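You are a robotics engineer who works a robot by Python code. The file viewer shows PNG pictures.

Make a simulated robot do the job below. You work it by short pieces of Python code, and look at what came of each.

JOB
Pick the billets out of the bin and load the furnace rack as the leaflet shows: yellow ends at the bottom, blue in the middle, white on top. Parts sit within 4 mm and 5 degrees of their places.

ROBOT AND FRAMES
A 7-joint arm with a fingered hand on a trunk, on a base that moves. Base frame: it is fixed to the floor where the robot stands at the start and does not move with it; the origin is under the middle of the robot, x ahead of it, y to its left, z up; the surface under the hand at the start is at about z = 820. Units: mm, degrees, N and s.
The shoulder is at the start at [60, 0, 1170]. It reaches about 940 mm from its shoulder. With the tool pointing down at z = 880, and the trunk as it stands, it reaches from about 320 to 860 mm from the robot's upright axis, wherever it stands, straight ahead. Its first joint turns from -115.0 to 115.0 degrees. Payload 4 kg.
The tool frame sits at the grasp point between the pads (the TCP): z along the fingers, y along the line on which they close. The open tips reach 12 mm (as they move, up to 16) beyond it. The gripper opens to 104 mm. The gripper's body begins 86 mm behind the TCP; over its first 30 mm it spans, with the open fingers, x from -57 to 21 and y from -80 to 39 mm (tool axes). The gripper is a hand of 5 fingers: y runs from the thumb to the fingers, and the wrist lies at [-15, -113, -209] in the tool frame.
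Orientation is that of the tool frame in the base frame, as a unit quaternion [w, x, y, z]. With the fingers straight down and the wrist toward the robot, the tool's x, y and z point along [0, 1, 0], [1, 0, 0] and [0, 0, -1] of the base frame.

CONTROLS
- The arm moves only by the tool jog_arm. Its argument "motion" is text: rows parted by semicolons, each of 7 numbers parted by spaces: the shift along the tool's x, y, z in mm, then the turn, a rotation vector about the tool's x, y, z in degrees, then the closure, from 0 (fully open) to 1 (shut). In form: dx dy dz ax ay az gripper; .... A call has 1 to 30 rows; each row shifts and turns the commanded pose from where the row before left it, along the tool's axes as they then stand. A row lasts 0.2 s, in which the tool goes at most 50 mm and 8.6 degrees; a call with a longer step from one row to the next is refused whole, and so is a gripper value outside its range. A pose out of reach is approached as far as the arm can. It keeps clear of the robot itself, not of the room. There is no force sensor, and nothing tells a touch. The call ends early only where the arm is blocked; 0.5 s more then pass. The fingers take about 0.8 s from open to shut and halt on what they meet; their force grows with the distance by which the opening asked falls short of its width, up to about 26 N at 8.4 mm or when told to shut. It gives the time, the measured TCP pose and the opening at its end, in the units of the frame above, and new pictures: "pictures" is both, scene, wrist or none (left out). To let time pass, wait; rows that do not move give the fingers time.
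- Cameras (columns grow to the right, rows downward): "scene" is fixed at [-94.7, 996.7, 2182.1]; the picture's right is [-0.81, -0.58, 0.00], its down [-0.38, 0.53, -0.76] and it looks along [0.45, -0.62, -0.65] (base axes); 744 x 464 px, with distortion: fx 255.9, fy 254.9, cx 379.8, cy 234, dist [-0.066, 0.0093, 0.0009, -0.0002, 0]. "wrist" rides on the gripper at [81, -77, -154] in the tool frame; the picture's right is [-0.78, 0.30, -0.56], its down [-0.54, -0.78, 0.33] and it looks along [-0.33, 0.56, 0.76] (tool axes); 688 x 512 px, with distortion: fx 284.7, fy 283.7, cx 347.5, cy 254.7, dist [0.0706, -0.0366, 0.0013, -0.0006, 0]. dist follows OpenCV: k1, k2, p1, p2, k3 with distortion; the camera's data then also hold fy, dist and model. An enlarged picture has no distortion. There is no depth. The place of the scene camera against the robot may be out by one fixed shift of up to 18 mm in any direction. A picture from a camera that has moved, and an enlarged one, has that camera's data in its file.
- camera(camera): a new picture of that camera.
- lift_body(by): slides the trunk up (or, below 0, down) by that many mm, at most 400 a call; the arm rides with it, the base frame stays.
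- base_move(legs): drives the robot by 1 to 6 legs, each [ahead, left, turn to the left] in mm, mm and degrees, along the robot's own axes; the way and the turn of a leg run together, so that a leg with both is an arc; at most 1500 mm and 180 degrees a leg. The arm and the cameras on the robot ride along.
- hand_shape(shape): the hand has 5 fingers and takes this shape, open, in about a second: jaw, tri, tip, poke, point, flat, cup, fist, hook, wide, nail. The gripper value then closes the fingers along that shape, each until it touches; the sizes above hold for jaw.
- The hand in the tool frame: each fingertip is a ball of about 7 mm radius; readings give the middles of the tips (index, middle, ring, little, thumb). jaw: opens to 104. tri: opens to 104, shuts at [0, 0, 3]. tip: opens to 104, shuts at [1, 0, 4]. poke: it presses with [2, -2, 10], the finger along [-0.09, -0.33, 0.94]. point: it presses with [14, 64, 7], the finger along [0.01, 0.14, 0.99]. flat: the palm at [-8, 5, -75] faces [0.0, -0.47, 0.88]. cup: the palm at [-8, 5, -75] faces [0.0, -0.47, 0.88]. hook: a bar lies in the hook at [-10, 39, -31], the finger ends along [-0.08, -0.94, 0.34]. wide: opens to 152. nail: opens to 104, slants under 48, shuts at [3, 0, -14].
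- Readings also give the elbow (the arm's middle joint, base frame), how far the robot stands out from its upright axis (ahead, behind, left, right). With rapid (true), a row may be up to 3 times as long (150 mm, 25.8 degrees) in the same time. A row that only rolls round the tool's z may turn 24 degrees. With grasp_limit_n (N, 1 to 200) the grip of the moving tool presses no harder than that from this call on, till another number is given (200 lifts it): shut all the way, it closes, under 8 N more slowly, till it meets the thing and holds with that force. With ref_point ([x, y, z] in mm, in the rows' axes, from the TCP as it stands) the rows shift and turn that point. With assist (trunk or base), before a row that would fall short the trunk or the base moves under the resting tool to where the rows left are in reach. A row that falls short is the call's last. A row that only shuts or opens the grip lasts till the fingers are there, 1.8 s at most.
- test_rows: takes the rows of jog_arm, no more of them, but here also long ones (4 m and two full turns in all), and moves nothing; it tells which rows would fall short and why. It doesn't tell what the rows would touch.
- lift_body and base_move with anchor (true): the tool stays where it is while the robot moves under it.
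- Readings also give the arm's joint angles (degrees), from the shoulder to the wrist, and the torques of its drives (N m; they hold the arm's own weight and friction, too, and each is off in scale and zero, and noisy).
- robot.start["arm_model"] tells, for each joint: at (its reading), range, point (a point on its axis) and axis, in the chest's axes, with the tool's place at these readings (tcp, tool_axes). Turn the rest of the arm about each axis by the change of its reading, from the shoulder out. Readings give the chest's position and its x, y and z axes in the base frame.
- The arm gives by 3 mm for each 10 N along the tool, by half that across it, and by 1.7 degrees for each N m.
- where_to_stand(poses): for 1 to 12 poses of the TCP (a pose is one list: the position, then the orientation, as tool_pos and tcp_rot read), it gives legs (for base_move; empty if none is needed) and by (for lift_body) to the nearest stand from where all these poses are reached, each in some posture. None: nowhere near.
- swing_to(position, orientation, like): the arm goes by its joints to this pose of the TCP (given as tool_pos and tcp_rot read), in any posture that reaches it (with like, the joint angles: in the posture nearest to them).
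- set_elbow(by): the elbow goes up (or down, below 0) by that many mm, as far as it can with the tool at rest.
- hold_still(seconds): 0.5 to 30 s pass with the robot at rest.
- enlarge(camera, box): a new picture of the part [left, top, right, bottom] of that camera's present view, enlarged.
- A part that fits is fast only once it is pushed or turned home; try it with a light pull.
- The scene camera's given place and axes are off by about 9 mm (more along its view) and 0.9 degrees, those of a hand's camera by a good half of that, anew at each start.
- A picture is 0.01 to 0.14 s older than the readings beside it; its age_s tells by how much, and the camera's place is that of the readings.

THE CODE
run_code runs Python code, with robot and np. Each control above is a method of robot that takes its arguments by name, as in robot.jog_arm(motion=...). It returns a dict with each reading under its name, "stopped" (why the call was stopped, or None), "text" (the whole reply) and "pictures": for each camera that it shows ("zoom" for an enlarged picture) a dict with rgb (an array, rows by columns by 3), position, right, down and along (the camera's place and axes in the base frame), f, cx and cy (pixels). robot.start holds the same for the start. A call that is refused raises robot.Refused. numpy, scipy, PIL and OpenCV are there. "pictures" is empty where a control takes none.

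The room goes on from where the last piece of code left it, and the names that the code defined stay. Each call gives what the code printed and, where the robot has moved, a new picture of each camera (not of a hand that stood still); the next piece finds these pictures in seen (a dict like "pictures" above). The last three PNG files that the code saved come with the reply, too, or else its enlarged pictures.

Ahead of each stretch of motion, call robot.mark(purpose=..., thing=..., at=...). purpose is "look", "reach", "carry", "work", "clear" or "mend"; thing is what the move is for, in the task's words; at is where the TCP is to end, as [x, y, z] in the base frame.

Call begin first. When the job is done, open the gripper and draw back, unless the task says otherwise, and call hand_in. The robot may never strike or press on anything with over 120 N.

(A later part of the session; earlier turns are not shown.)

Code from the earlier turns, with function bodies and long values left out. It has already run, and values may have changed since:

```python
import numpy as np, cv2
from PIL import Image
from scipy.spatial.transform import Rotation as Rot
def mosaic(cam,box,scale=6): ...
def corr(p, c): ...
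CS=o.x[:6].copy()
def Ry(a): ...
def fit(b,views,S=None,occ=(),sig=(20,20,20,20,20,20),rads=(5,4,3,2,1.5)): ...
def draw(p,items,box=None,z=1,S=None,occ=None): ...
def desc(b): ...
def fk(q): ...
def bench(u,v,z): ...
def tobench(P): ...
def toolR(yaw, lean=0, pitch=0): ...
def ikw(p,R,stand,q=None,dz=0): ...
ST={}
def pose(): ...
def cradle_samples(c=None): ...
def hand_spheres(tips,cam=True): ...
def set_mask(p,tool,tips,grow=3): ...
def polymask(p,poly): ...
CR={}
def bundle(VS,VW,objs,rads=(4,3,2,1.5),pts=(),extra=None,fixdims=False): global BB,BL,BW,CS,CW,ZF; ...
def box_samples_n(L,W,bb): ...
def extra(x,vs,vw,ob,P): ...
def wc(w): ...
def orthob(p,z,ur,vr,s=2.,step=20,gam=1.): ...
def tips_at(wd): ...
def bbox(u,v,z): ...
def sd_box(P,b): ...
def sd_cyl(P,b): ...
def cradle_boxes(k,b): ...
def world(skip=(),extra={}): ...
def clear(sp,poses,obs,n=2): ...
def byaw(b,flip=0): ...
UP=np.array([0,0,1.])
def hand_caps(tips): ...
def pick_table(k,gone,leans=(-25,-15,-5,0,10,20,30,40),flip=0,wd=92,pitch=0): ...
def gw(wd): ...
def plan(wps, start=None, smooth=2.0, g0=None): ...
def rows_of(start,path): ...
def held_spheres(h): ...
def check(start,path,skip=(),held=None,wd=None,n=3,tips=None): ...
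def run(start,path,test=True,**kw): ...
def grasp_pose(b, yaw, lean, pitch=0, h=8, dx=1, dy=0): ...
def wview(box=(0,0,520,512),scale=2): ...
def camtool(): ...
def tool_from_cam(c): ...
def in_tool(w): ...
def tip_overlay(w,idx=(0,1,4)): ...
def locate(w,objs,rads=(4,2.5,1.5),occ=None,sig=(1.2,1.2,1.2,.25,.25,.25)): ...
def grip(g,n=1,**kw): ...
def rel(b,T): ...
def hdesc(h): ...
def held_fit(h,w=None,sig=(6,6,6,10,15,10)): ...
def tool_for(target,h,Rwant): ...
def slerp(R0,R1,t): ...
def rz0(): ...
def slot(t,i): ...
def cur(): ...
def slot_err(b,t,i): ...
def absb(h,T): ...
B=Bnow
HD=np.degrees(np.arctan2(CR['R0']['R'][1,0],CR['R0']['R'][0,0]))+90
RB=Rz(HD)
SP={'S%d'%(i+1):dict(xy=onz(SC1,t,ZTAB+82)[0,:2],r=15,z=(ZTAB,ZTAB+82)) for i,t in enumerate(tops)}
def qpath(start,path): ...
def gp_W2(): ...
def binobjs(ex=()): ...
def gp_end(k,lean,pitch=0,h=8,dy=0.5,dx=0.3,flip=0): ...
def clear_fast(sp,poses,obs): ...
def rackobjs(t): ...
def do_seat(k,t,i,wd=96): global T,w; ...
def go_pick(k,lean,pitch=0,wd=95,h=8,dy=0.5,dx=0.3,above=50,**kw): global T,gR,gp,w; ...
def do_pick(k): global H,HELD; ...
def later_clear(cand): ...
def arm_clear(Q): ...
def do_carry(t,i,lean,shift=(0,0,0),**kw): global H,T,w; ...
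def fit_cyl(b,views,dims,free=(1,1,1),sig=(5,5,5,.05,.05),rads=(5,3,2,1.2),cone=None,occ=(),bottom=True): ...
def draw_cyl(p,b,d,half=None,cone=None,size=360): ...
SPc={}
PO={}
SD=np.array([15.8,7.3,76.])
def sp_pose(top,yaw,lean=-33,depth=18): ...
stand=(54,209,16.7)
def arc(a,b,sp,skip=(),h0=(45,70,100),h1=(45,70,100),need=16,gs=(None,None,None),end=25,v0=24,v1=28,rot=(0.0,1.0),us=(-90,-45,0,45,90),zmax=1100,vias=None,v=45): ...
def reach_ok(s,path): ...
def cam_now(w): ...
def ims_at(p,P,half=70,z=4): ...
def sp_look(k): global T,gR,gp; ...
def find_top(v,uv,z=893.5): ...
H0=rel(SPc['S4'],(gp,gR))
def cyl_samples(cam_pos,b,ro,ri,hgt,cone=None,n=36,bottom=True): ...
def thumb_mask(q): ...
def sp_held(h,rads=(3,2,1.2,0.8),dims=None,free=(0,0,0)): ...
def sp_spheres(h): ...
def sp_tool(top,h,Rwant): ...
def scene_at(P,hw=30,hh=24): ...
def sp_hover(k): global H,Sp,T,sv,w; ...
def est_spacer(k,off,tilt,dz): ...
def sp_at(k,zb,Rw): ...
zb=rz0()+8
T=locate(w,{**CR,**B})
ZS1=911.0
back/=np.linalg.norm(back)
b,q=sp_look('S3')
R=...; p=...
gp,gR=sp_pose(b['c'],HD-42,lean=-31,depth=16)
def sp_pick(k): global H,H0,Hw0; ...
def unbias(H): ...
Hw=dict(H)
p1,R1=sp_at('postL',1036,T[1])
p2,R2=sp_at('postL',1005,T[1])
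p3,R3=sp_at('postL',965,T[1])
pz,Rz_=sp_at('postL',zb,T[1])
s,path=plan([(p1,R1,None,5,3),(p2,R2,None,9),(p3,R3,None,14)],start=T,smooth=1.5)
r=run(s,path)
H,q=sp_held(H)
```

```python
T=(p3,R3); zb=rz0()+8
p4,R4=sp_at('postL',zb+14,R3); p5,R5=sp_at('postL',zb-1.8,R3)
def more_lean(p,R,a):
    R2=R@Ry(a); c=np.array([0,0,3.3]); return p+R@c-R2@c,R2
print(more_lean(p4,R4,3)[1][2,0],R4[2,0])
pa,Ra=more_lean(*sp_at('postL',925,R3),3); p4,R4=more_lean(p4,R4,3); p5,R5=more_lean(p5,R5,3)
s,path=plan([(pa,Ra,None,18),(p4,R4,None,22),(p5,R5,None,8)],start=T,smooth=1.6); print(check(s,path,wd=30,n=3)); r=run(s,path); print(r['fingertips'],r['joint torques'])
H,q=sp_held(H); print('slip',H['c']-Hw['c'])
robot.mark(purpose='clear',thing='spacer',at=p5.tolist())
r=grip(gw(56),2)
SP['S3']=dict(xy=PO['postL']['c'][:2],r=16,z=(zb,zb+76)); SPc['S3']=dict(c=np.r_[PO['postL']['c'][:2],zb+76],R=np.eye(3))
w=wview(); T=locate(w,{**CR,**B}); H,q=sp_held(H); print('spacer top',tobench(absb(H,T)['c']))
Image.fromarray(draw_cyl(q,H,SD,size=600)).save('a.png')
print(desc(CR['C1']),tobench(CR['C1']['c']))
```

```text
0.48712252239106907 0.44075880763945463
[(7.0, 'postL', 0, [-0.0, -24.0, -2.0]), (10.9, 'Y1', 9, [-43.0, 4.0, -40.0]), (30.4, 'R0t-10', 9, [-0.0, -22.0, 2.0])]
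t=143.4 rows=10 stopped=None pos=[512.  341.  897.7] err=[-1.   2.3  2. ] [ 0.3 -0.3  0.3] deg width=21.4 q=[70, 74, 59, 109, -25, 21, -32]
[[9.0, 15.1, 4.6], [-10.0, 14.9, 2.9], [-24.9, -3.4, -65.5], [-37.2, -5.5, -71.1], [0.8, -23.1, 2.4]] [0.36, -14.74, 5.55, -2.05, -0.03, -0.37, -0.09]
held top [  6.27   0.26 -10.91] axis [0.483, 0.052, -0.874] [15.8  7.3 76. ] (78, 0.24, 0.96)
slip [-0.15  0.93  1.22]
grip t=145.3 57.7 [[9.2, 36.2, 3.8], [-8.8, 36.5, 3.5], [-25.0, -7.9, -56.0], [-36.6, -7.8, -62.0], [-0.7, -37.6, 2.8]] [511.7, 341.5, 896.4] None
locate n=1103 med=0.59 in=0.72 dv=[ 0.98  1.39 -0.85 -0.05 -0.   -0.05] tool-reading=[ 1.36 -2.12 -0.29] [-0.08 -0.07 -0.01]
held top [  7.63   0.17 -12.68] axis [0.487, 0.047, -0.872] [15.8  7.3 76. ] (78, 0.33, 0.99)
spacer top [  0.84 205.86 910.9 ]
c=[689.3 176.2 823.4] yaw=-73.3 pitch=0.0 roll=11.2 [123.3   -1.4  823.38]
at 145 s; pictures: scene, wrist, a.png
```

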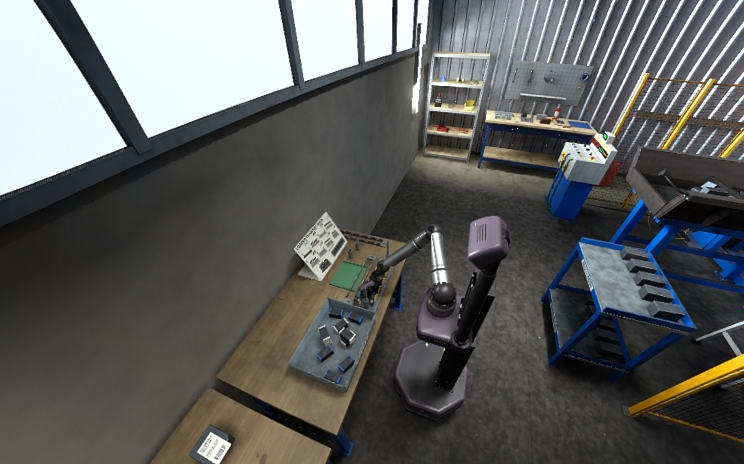

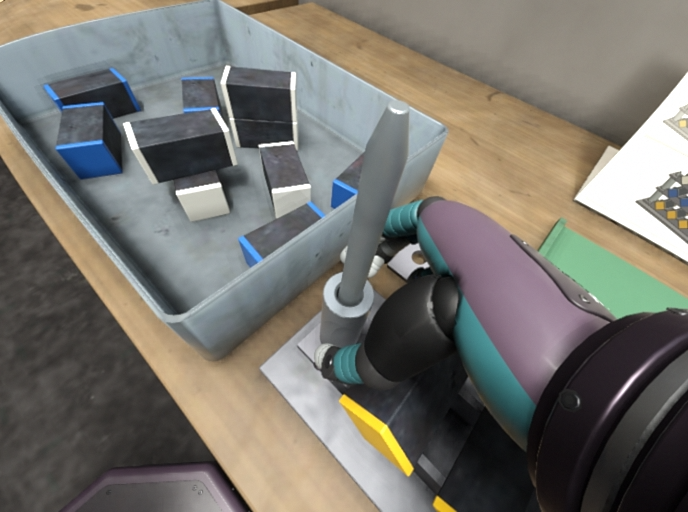

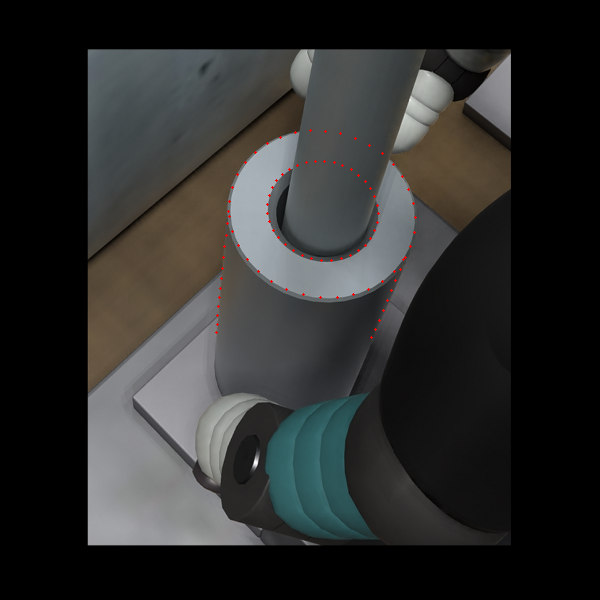

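```python
def cr_grasp(c,s_off=6.,zt=10.,zf=6.5,ydir=None):
    # thumb meets the near rail at height zt, the fingers the far rail at height zf (cradle frame)
    ydir=RB[:,0] if ydir is None else ydir
    ey=c['R'][:,1]*np.sign(c['R'][:,1]@ydir); ez=c['R'][:,2]
    a=c['c']-ey*35+ez*zt; b=c['c']+ey*35+ez*zf
    y=(b-a)/np.linalg.norm(b-a); x=np.cross(ez,ey); R=np.c_[x,y,np.cross(x,y)]
    return (a+b)/2+x*s_off-R@np.array([0,-0.5,3.5]),R
gp,gR=cr_grasp(CR['C1']); print(tobench(gp),np.degrees(np.arcsin(gR[2,1])),gR[:,0]@RB)
print(clear(hand_spheres(tips_at(72)),[(gp+UP*z,gR) for z in (0,10,20,35)],world(skip=('tray',)),4))
p,R=T; back=-R[:,0]*[1,1,0]; back/=np.linalg.norm(back)
s,path=plan([(p+back*22+UP*30,R,None,20),(p+back*60+UP*55,slerp(R,gR,.1),None,32),(gp+UP*100+RB@[-10,30,0],slerp(R,gR,.9),gw(72),42),(gp+UP*55,gR,None,30)],start=T)
print(check(s,path,wd=60,n=4)); print(qpath(s,path)[::3])
robot.mark(purpose='reach',thing='second tier of the rack',at=gp.tolist())
r=run(s,path)
w=wview((0,0,600,512)); T=locate(w,{**{k:CR[k] for k in ('R0',)},**B})
sv=corr(mosaic('scene',[335,235,400,315]),CS); set_mask(sv,T,ST['fingertips'],grow=4)
c,q=fit(CR['C1'],[wc(w)],S=CR['C1']['S'],occ=list(B.values()),sig=(3,3,1,1,1,1),rads=(3,2,1.2)); print(desc(c),q,c['c']-CR['C1']['c'])
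Image.fromarray(draw(wc(w),{**CR,'C1':c})).save('a.png')
```

```text
[121.69   4.61 835.  ] 8.313027235035733 [-0.  1. -0.]
[(0.9, 'table', np.int64(0), [-0.0, -44.0, 2.0]), (2.3, 'C1t13', np.int64(0), [-27.0, 28.0, -32.0]), (5.5, 'C1u-12', np.int64(0), [-0.0, -44.0, -7.0]), (6.8, 'C1u12', np.int64(0), [8.0, 43.0, -10.0])]
[(11.2, 'S3', 0, [-0.0, -36.0, -24.0]), (12.7, 'Y1', 0, [-43.0, 4.0, -40.0]), (14.0, 'postL', 0, [-0.0, -27.0, -48.0]), (25.7, 'wR', 0, [8.0, 37.0, 3.0])]
[[ 69  74  59 108 -25  22 -32   0]
 [ 72  69  62 105 -22  27 -32   0]
 [ 67  59  53 103 -23  13 -26   0]
 [ 54  55  34  99 -22  -4 -20   0]]
t=148.2 rows=12 stopped=None pos=[685.1 182.  889. ] err=[-1.   0.5 -1. ] [-0.1  0.4  0.1] deg width=75.0 q=[52, 58, 31, 97, -24, -7, -19]
locate n=195 med=0.37 in=0.91 dv=[-0.68  1.05  0.15  0.1  -0.23  0.03] tool-reading=[-0.15  0.73 -1.19] [0.23 0.17 0.16]
c=[689.1 176.5 823.2] yaw=-73.3 pitch=-0.3 roll=11.0 (400, 0.22, 0.95) [-0.26  0.35 -0.21]
at 148 s; pictures: scene, wrist, a.png
```

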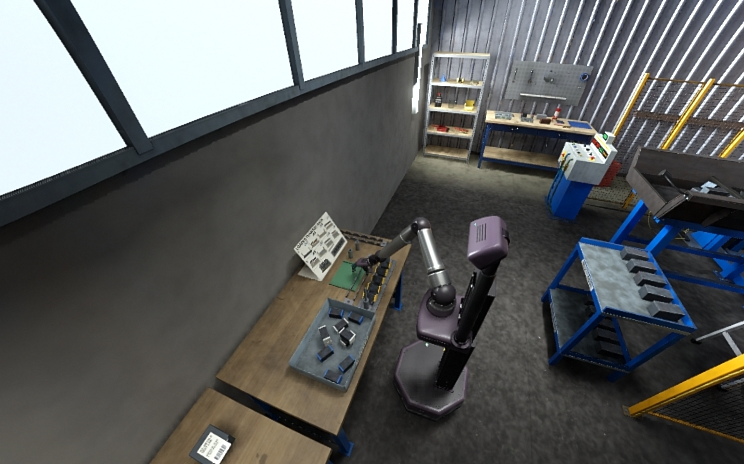

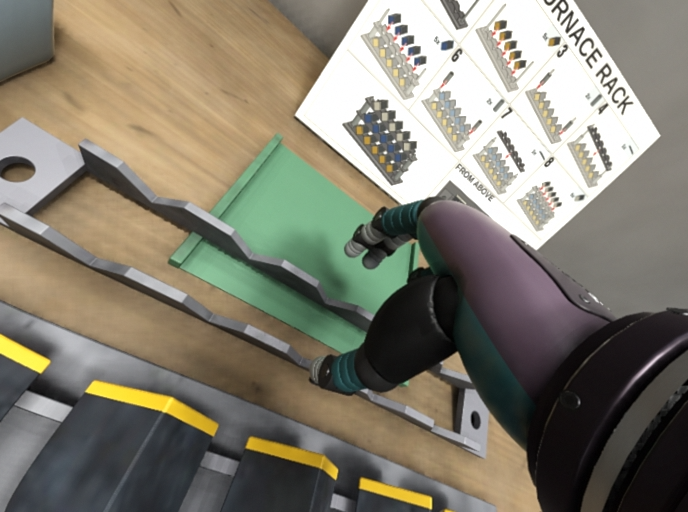

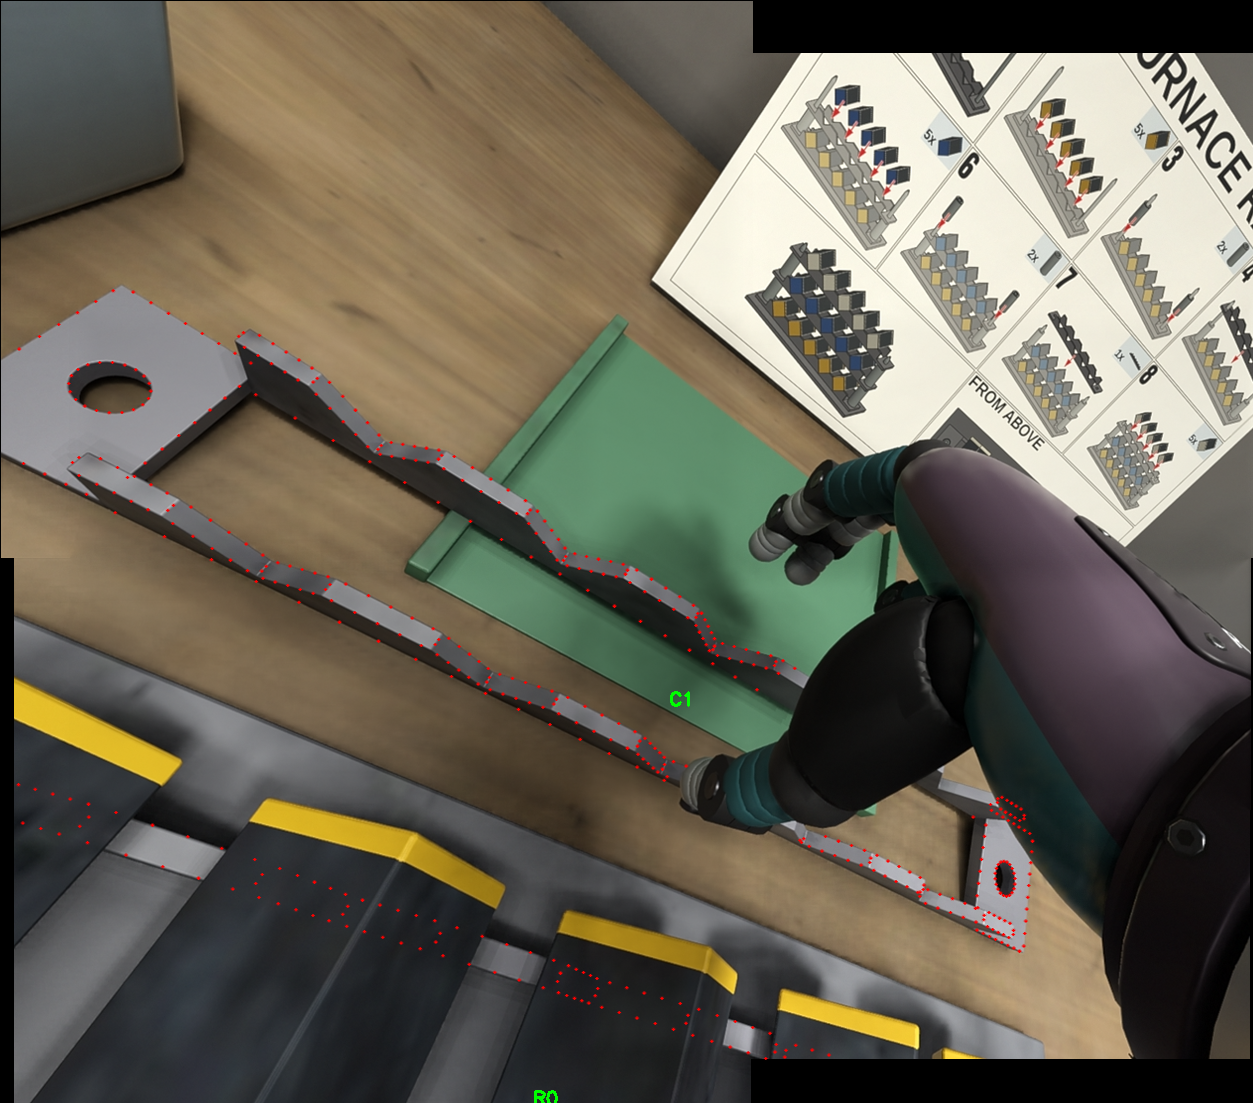

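```python
gp,gR=cr_grasp(c); gp=gp+UP*0.3
s,path=plan([(gp+UP*18,gR,None,24),(gp,gR,None,10)],start=T); r=run(s,path); print(r['fingertips'])
def cr_held(h,rads=(4,3,2,1.2),sig=(4,4,4,3,3,3)):
    w=wview((0,100,600,512)); q=in_tool(w); h=dict(h); h['S']=CR['R0']['S']
    h2,ql=fit(h,[q],S=h['S'],sig=sig,rads=rads); ax=h2['R'][:,0]*np.sign(h2['R'][0,0])
    print('cradle in hand',h2['c'],'long axis y,z deg',np.degrees(ax[1:]).round(2),'roll %.1f'%np.degrees(h2['R'][1,2]),ql); return h2,q,w
H0=rel(c,(gp,gR)); print(H0['c']); H,q,w=cr_held(H0)
r=grip(1.0,4,grasp_limit_n=200)
H,q,w=cr_held(H); Image.fromarray(draw(q,{'h':H})).save('a.png')
```

```text
t=149.8 rows=6 stopped=None pos=[687.9 181.7 838. ] err=[ 2.  -0.1  2.9] [-0.1 -0.1 -0.4] deg width=75.0 q=[50, 65, 28, 94, -24, -12, -20]
[[9.5, 43.7, 3.7], [-9.3, 43.4, 4.3], [-24.4, -6.7, -55.8], [-36.6, -7.8, -62.0], [0.9, -44.8, 2.3]]
[-6.   -0.13 12.04]
cradle in hand [-6.63 -1.06 13.92] long axis y,z deg [-0.31  0.12] roll -3.0 (267, 0.13, 0.98)
grip t=152.3 46.8 [[8.0, 31.5, 4.4], [-8.7, 31.0, 3.6], [-25.1, -6.1, -64.8], [-36.6, -7.2, -70.0], [-0.3, -35.0, 3.1]] [686.1, 181.4, 837.0] None
cradle in hand [-6.57 -0.25 13.14] long axis y,z deg [-0.29  0.12] roll -3.0 (249, 0.15, 0.98)
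at 152 s; pictures: scene, wrist, a.png
```

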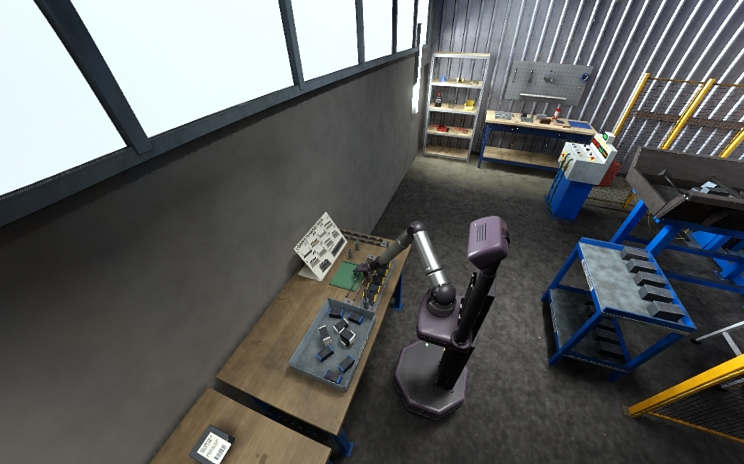

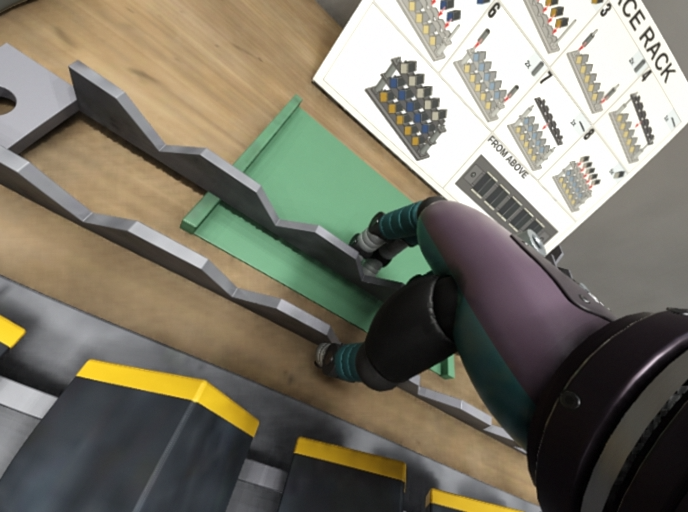

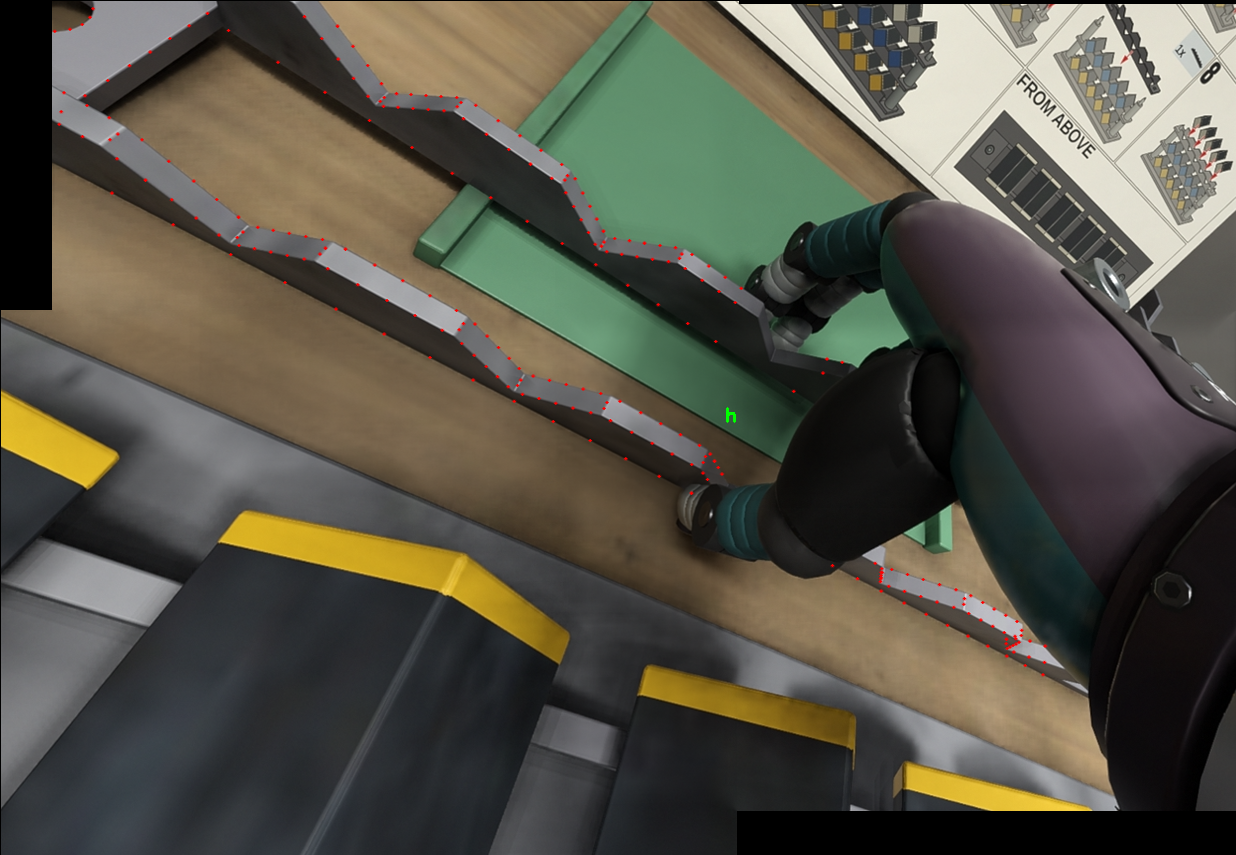

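```python
Hg=dict(H)
robot.mark(purpose='carry',thing='second tier of the rack',at=bench(0,6,ZS1+13).tolist())
p,R=cur(); s,path=plan([(p+UP*25,R,None,9)],start=(p,R)); r=run(s,path); print(r['fingertips'],r['joint torques'],r['width'])
H,q,w=cr_held(H,rads=(8,5,3,2,1.2),sig=(4,4,4,4,6,4)); Image.fromarray(draw(q,{'h':H})).save('a.png')
```

```text
t=153.7 rows=5 stopped=None pos=[687.2 181.1 860.9] err=[ 1.3 -0.5  0.1] [ 0.  -0.  -0.2] deg width=45.5 q=[51, 62, 30, 96, -24, -10, -19]
[[8.0, 31.5, 4.4], [-8.7, 31.0, 3.6], [-24.6, -4.6, -65.4], [-37.1, -5.3, -69.4], [0.4, -35.4, 3.2]] [-0.09, -24.41, 7.2, -6.79, -0.14, -2.47, 0.09] 45.5
cradle in hand [-7.4   2.9  13.47] long axis y,z deg [-0.25  0.64] roll -6.3 (133, 0.64, 0.64)
at 154 s; pictures: scene, wrist, a.png
```

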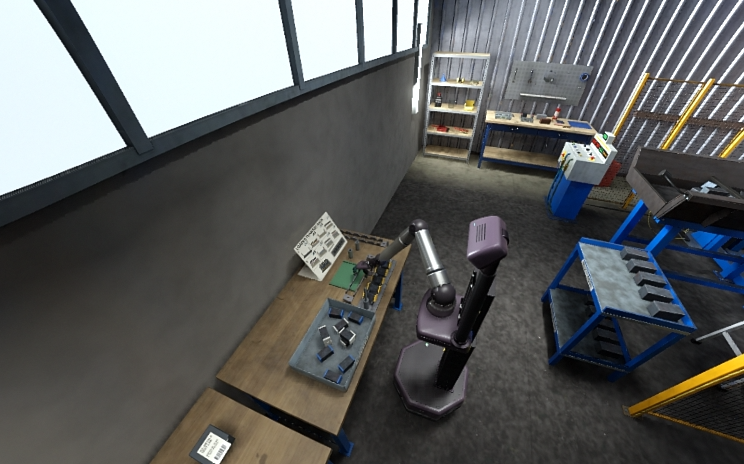

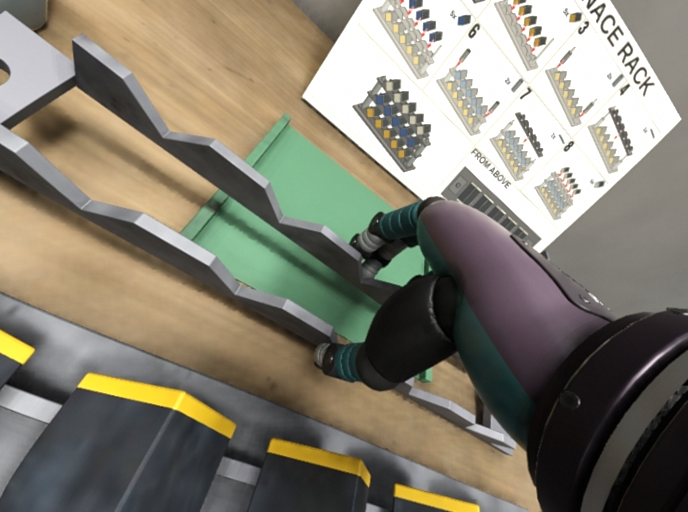

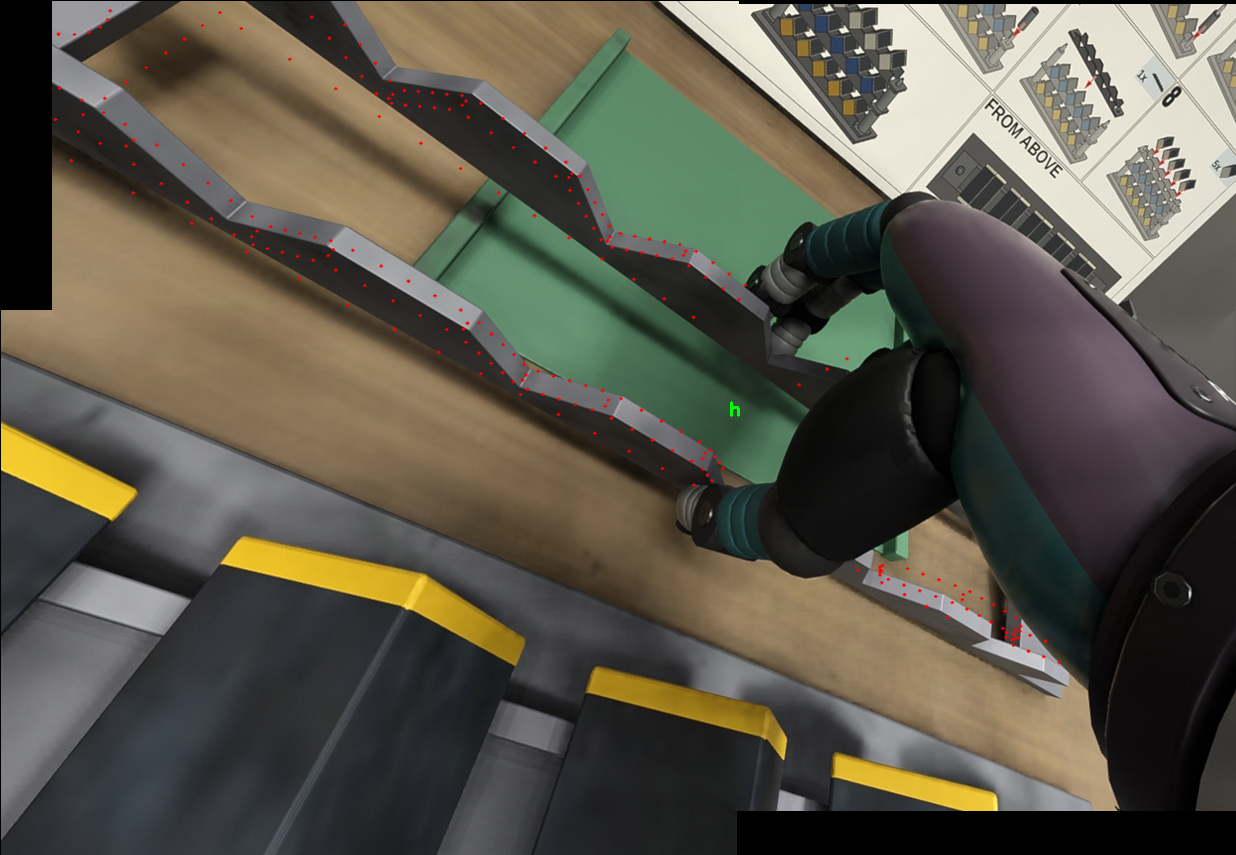

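```python
def cr_multi(h,q,angs=(-8,-6,-4,-2,0,2,4,6,8)):
    res=[]
    for a in angs:
        piv=np.array([0,0,3.5]); Rr=Ry(a); h1=dict(h); h1['c']=piv+Rr@(h['c']-piv); h1['R']=Rr@h['R']; h1['S']=CR['R0']['S']
        h2,ql=fit(h1,[q],S=h1['S'],sig=(3,3,3,3,3,3),rads=(4,3,2,1.2)); res.append((ql[0]*ql[2],a,h2,ql))
    res.sort(key=lambda x:-x[0]); h2=res[0][2]; ax=h2['R'][:,0]*np.sign(h2['R'][0,0])
    print('cradle in hand',h2['c'],'long axis y,z deg',np.degrees(ax[1:]).round(2),'roll %.1f'%np.degrees(h2['R'][1,2]),res[0][3]); return h2
H=cr_multi(Hg,q); Image.fromarray(draw(q,{'h':H})).save('a.png')
cc=absb(H,cur()); print(tobench(np.array([cc['c']+cc['R']@[sx*225,sy*29,0] for sx in(-1,1) for sy in (-1,1)])))
Image.fromarray(robot.enlarge(camera='scene',box=[325,240,410,310])['pictures']['zoom']['rgb']).save('b.png')
```

```text
cradle in hand [-5.72 -0.52 14.83] long axis y,z deg [-0.04 -5.46] roll -2.6 (264, 0.2, 0.94)
[[  92.58  222.96  862.56]
 [ 149.55  222.53  873.48]
 [  97.6  -224.86  818.63]
 [ 154.56 -225.29  829.54]]
at 154 s; pictures: a.png, b.png
```

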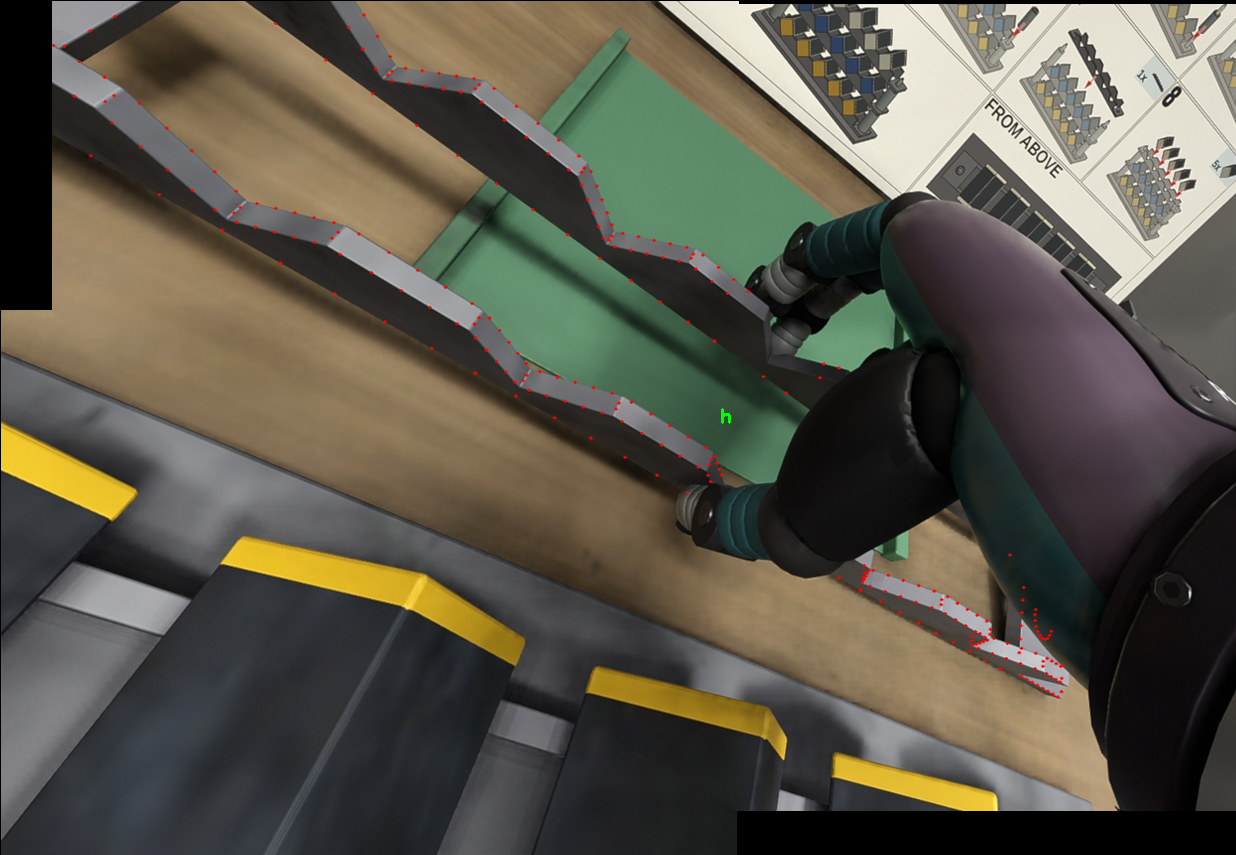

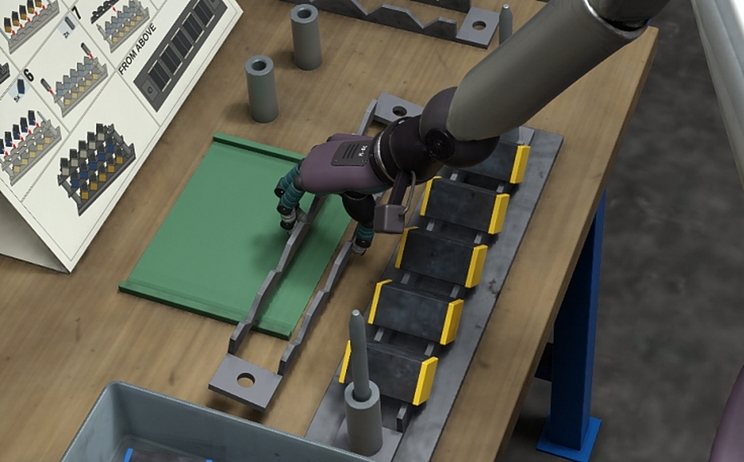

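```python
p,R=cur()
robot.mark(purpose='mend',thing='second tier of the rack',at=(p-UP*24).tolist())
s,path=plan([(p-UP*16,R,None,10),(p-UP*23.5,R,None,6)],start=(p,R),smooth=1.5); r=run(s,path)
r=grip(gw(72),2)
w=wview((0,100,600,512)); T=locate(w,{**{k:CR[k] for k in ('R0',)},**B})
H=cr_multi(Hg,in_tool(w),angs=(-2,0,2)); c=absb(H,T); c['S']=CR['R0']['S']; print(desc(c),tobench(c['c'])); 
print(tobench(np.array([c['c']+c['R']@[sx*225,sy*29,0] for sx in(-1,1) for sy in (-1,1)])))
print('tips z',(T[0]+np.array(ST['fingertips'])@T[1].T)[[0,1,4],2])
Image.fromarray(draw(in_tool(w),{'h':H})).save('a.png')
```

```text
t=155.1 rows=5 stopped=None pos=[686.3 180.7 838.5] err=[-0.1 -0.7  1.2] [ 0.  -0.2  0. ] deg width=45.3 q=[51, 65, 28, 95, -25, -12, -20]
grip t=156.8 75.9 [[8.0, 43.8, 4.4], [-7.6, 43.8, 4.3], [-24.9, -6.8, -55.7], [-35.9, -7.7, -63.0], [0.2, -46.3, 2.8]] [686.4, 180.9, 838.0] None
locate n=125 med=0.52 in=0.90 dv=[ 0.42  0.82 -2.08 -0.05 -0.15 -0.03] tool-reading=[-0.22  1.06 -1.71] [0.07 0.29 0.12]
cradle in hand [-6.81 -0.47 13.99] long axis y,z deg [-0.28  0.13] roll -3.1 (267, 0.15, 0.98)
c=[689.5 175.9 822.3] yaw=-73.3 pitch=-0.2 roll=11.0 [123.36  -1.66 822.32]
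[[  94.72  223.33  817.62]
 [ 151.66  223.34  828.66]
 [  95.06 -226.66  815.98]
 [ 152.   -226.66  827.02]]
tips z [838.   837.99 827.17]
at 157 s; pictures: scene, wrist, a.png
```

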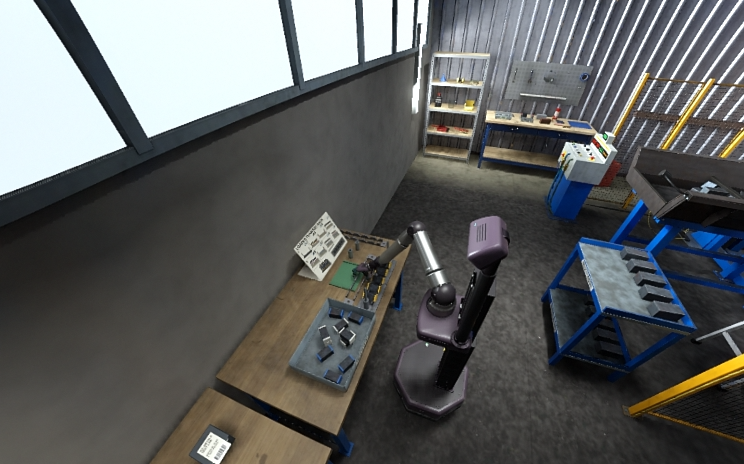

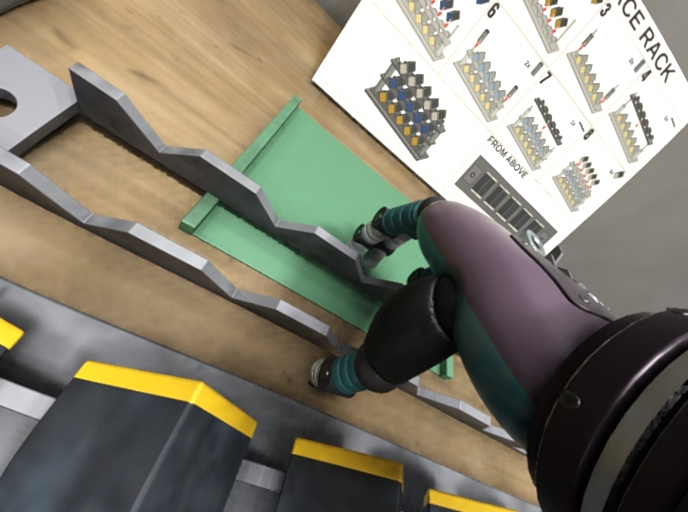

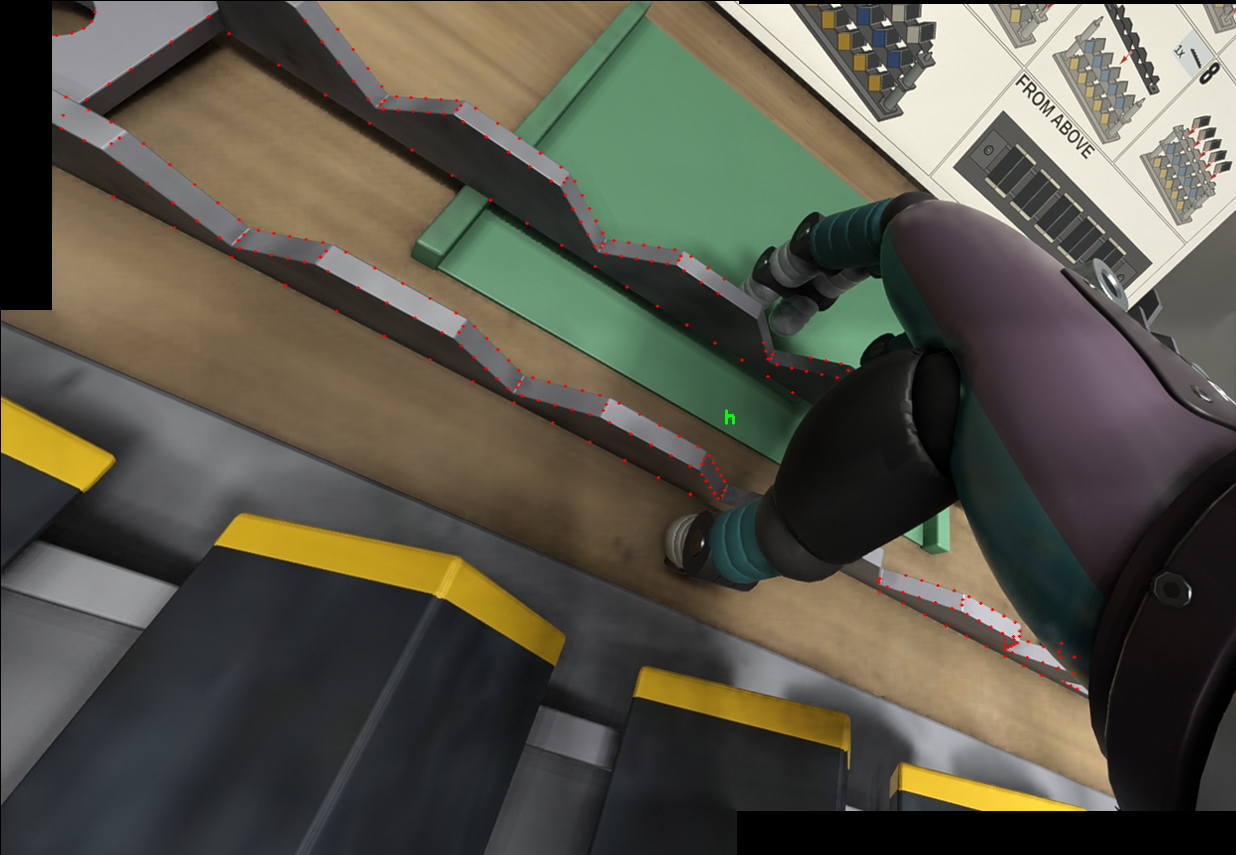

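```python
def cr_grasp2(c,s_off,zt,zf,lean,ydir=None):
    p,R=cr_grasp(c,s_off,zt,zf,ydir); R2=R@Ry(-lean); o=np.array([0,-0.5,3.5]); return p+R@o-R2@o,R2
gp,gR=cr_grasp2(c,-3.5,8.6,4.2,6)
print('tips z',(gp+np.array(ST['fingertips'])@gR.T)[[0,1,4],2], gR[:,0]@RB)
s,path=plan([(gp+UP*2,gR,None,6,3),(gp-UP*0.8,gR,None,3)],start=T,smooth=1.2); r=run(s,path); print(r['fingertips'])
def tips_in(h):
    t=(np.array(ST['fingertips'])[[0,1,4]]-h['c'])@h['R']; t[:,0]*=np.sign(h['R'][0,0]); print('tips in cradle (s,y,z): index, middle, thumb',t.round(1).tolist())
H,q,w=cr_held(rel(c,(gp,gR))); tips_in(H); Image.fromarray(draw(q,{'h':H})).save('a.png')
```

```text
tips z [832.59 834.25 823.38] [ 0.01  0.99 -0.1 ]
t=158.4 rows=5 stopped=None pos=[689.7 173.6 838.6] err=[0.4 1.  7.3] [-0.   0.  -0.2] deg width=75.9 q=[42, 62, 20, 95, -18, -15, -21]
[[8.0, 43.8, 4.4], [-7.6, 43.8, 4.3], [-24.9, -6.8, -55.7], [-35.9, -7.7, -63.0], [0.7, -44.3, 3.0]]
cradle in hand [ 1.91 -1.24 13.51] long axis y,z deg [-0.15 -5.79] roll -3.9 (273, 0.17, 0.98)
tips in cradle (s,y,z): index, middle, thumb [[6.9, 45.5, 5.4], [-8.6, 45.6, 7.0], [-0.0, -42.2, 13.5]]
at 158 s; pictures: scene, wrist, a.png
```

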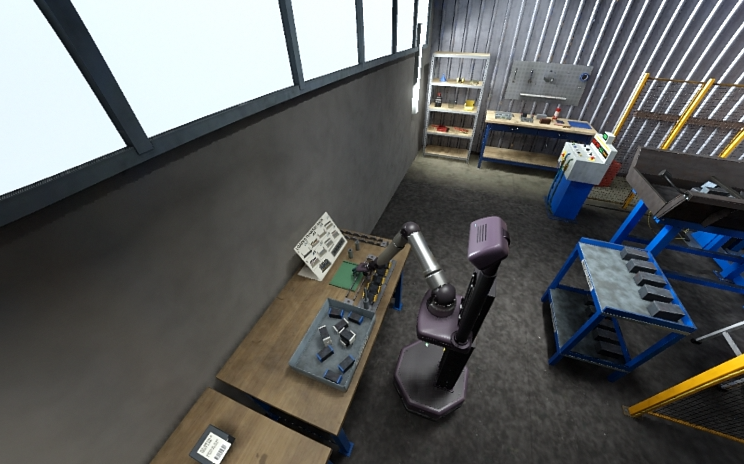

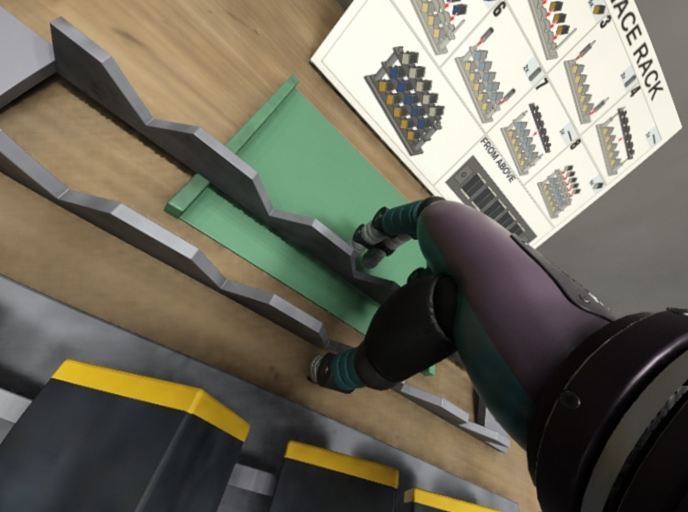

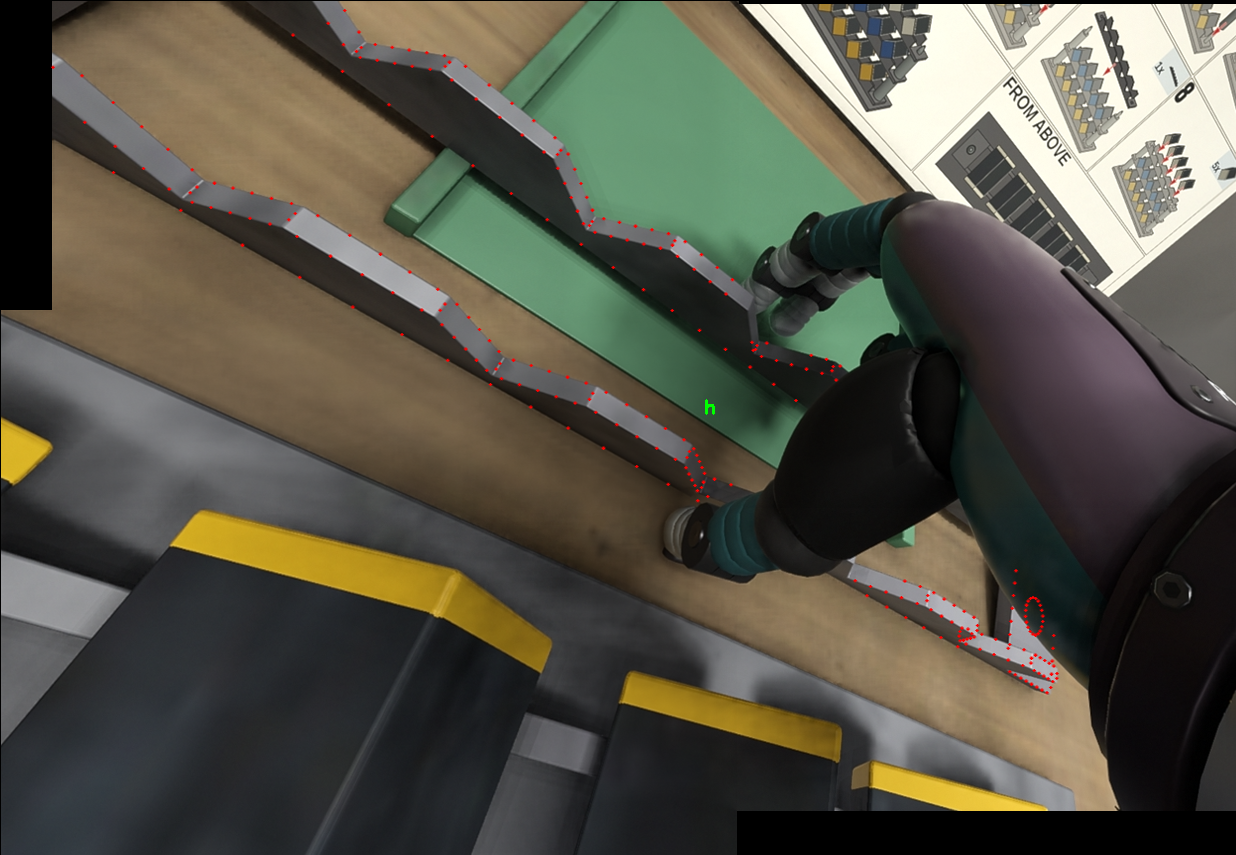

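```python
print(ST['joint torques'])
s=(gp-UP*0.8,gR); s,path=plan([(gp+UP*2.6,gR,None,3)],start=s,smooth=0.8); r=run(s,path); print(r['fingertips'],r['joint torques'])
H,q,w=cr_held(H); tips_in(H); Image.fromarray(draw(q,{'h':H})).save('a.png')
Image.fromarray(robot.enlarge(camera='wrist',box=[280,290,394,410])['pictures']['zoom']['rgb']).save('b.png')
```

```text
[1.27, -15.31, -0.54, -3.7, -0.09, -0.41, -0.33]
t=159.5 rows=2 stopped=None pos=[690.7 171.3 836.9] err=[ 1.4 -1.3  2.2] [-0.2 -0.3 -0.1] deg width=73.2 q=[43, 62, 20, 95, -19, -16, -21]
[[8.0, 43.8, 4.4], [-7.6, 43.8, 4.3], [-24.9, -6.8, -55.7], [-35.9, -7.7, -63.0], [-2.9, -43.4, 3.0]] [0.83, -17.73, 2.29, -3.9, -0.14, -0.83, -0.05]
cradle in hand [ 4.02 -1.22 12.66] long axis y,z deg [-0.02 -5.97] roll -3.5 (282, 0.18, 0.98)
tips in cradle (s,y,z): index, middle, thumb [[4.8, 45.4, 5.1], [-10.7, 45.5, 6.8], [-5.9, -41.5, 12.9]]
at 159 s; pictures: scene, wrist, a.png, b.png
```

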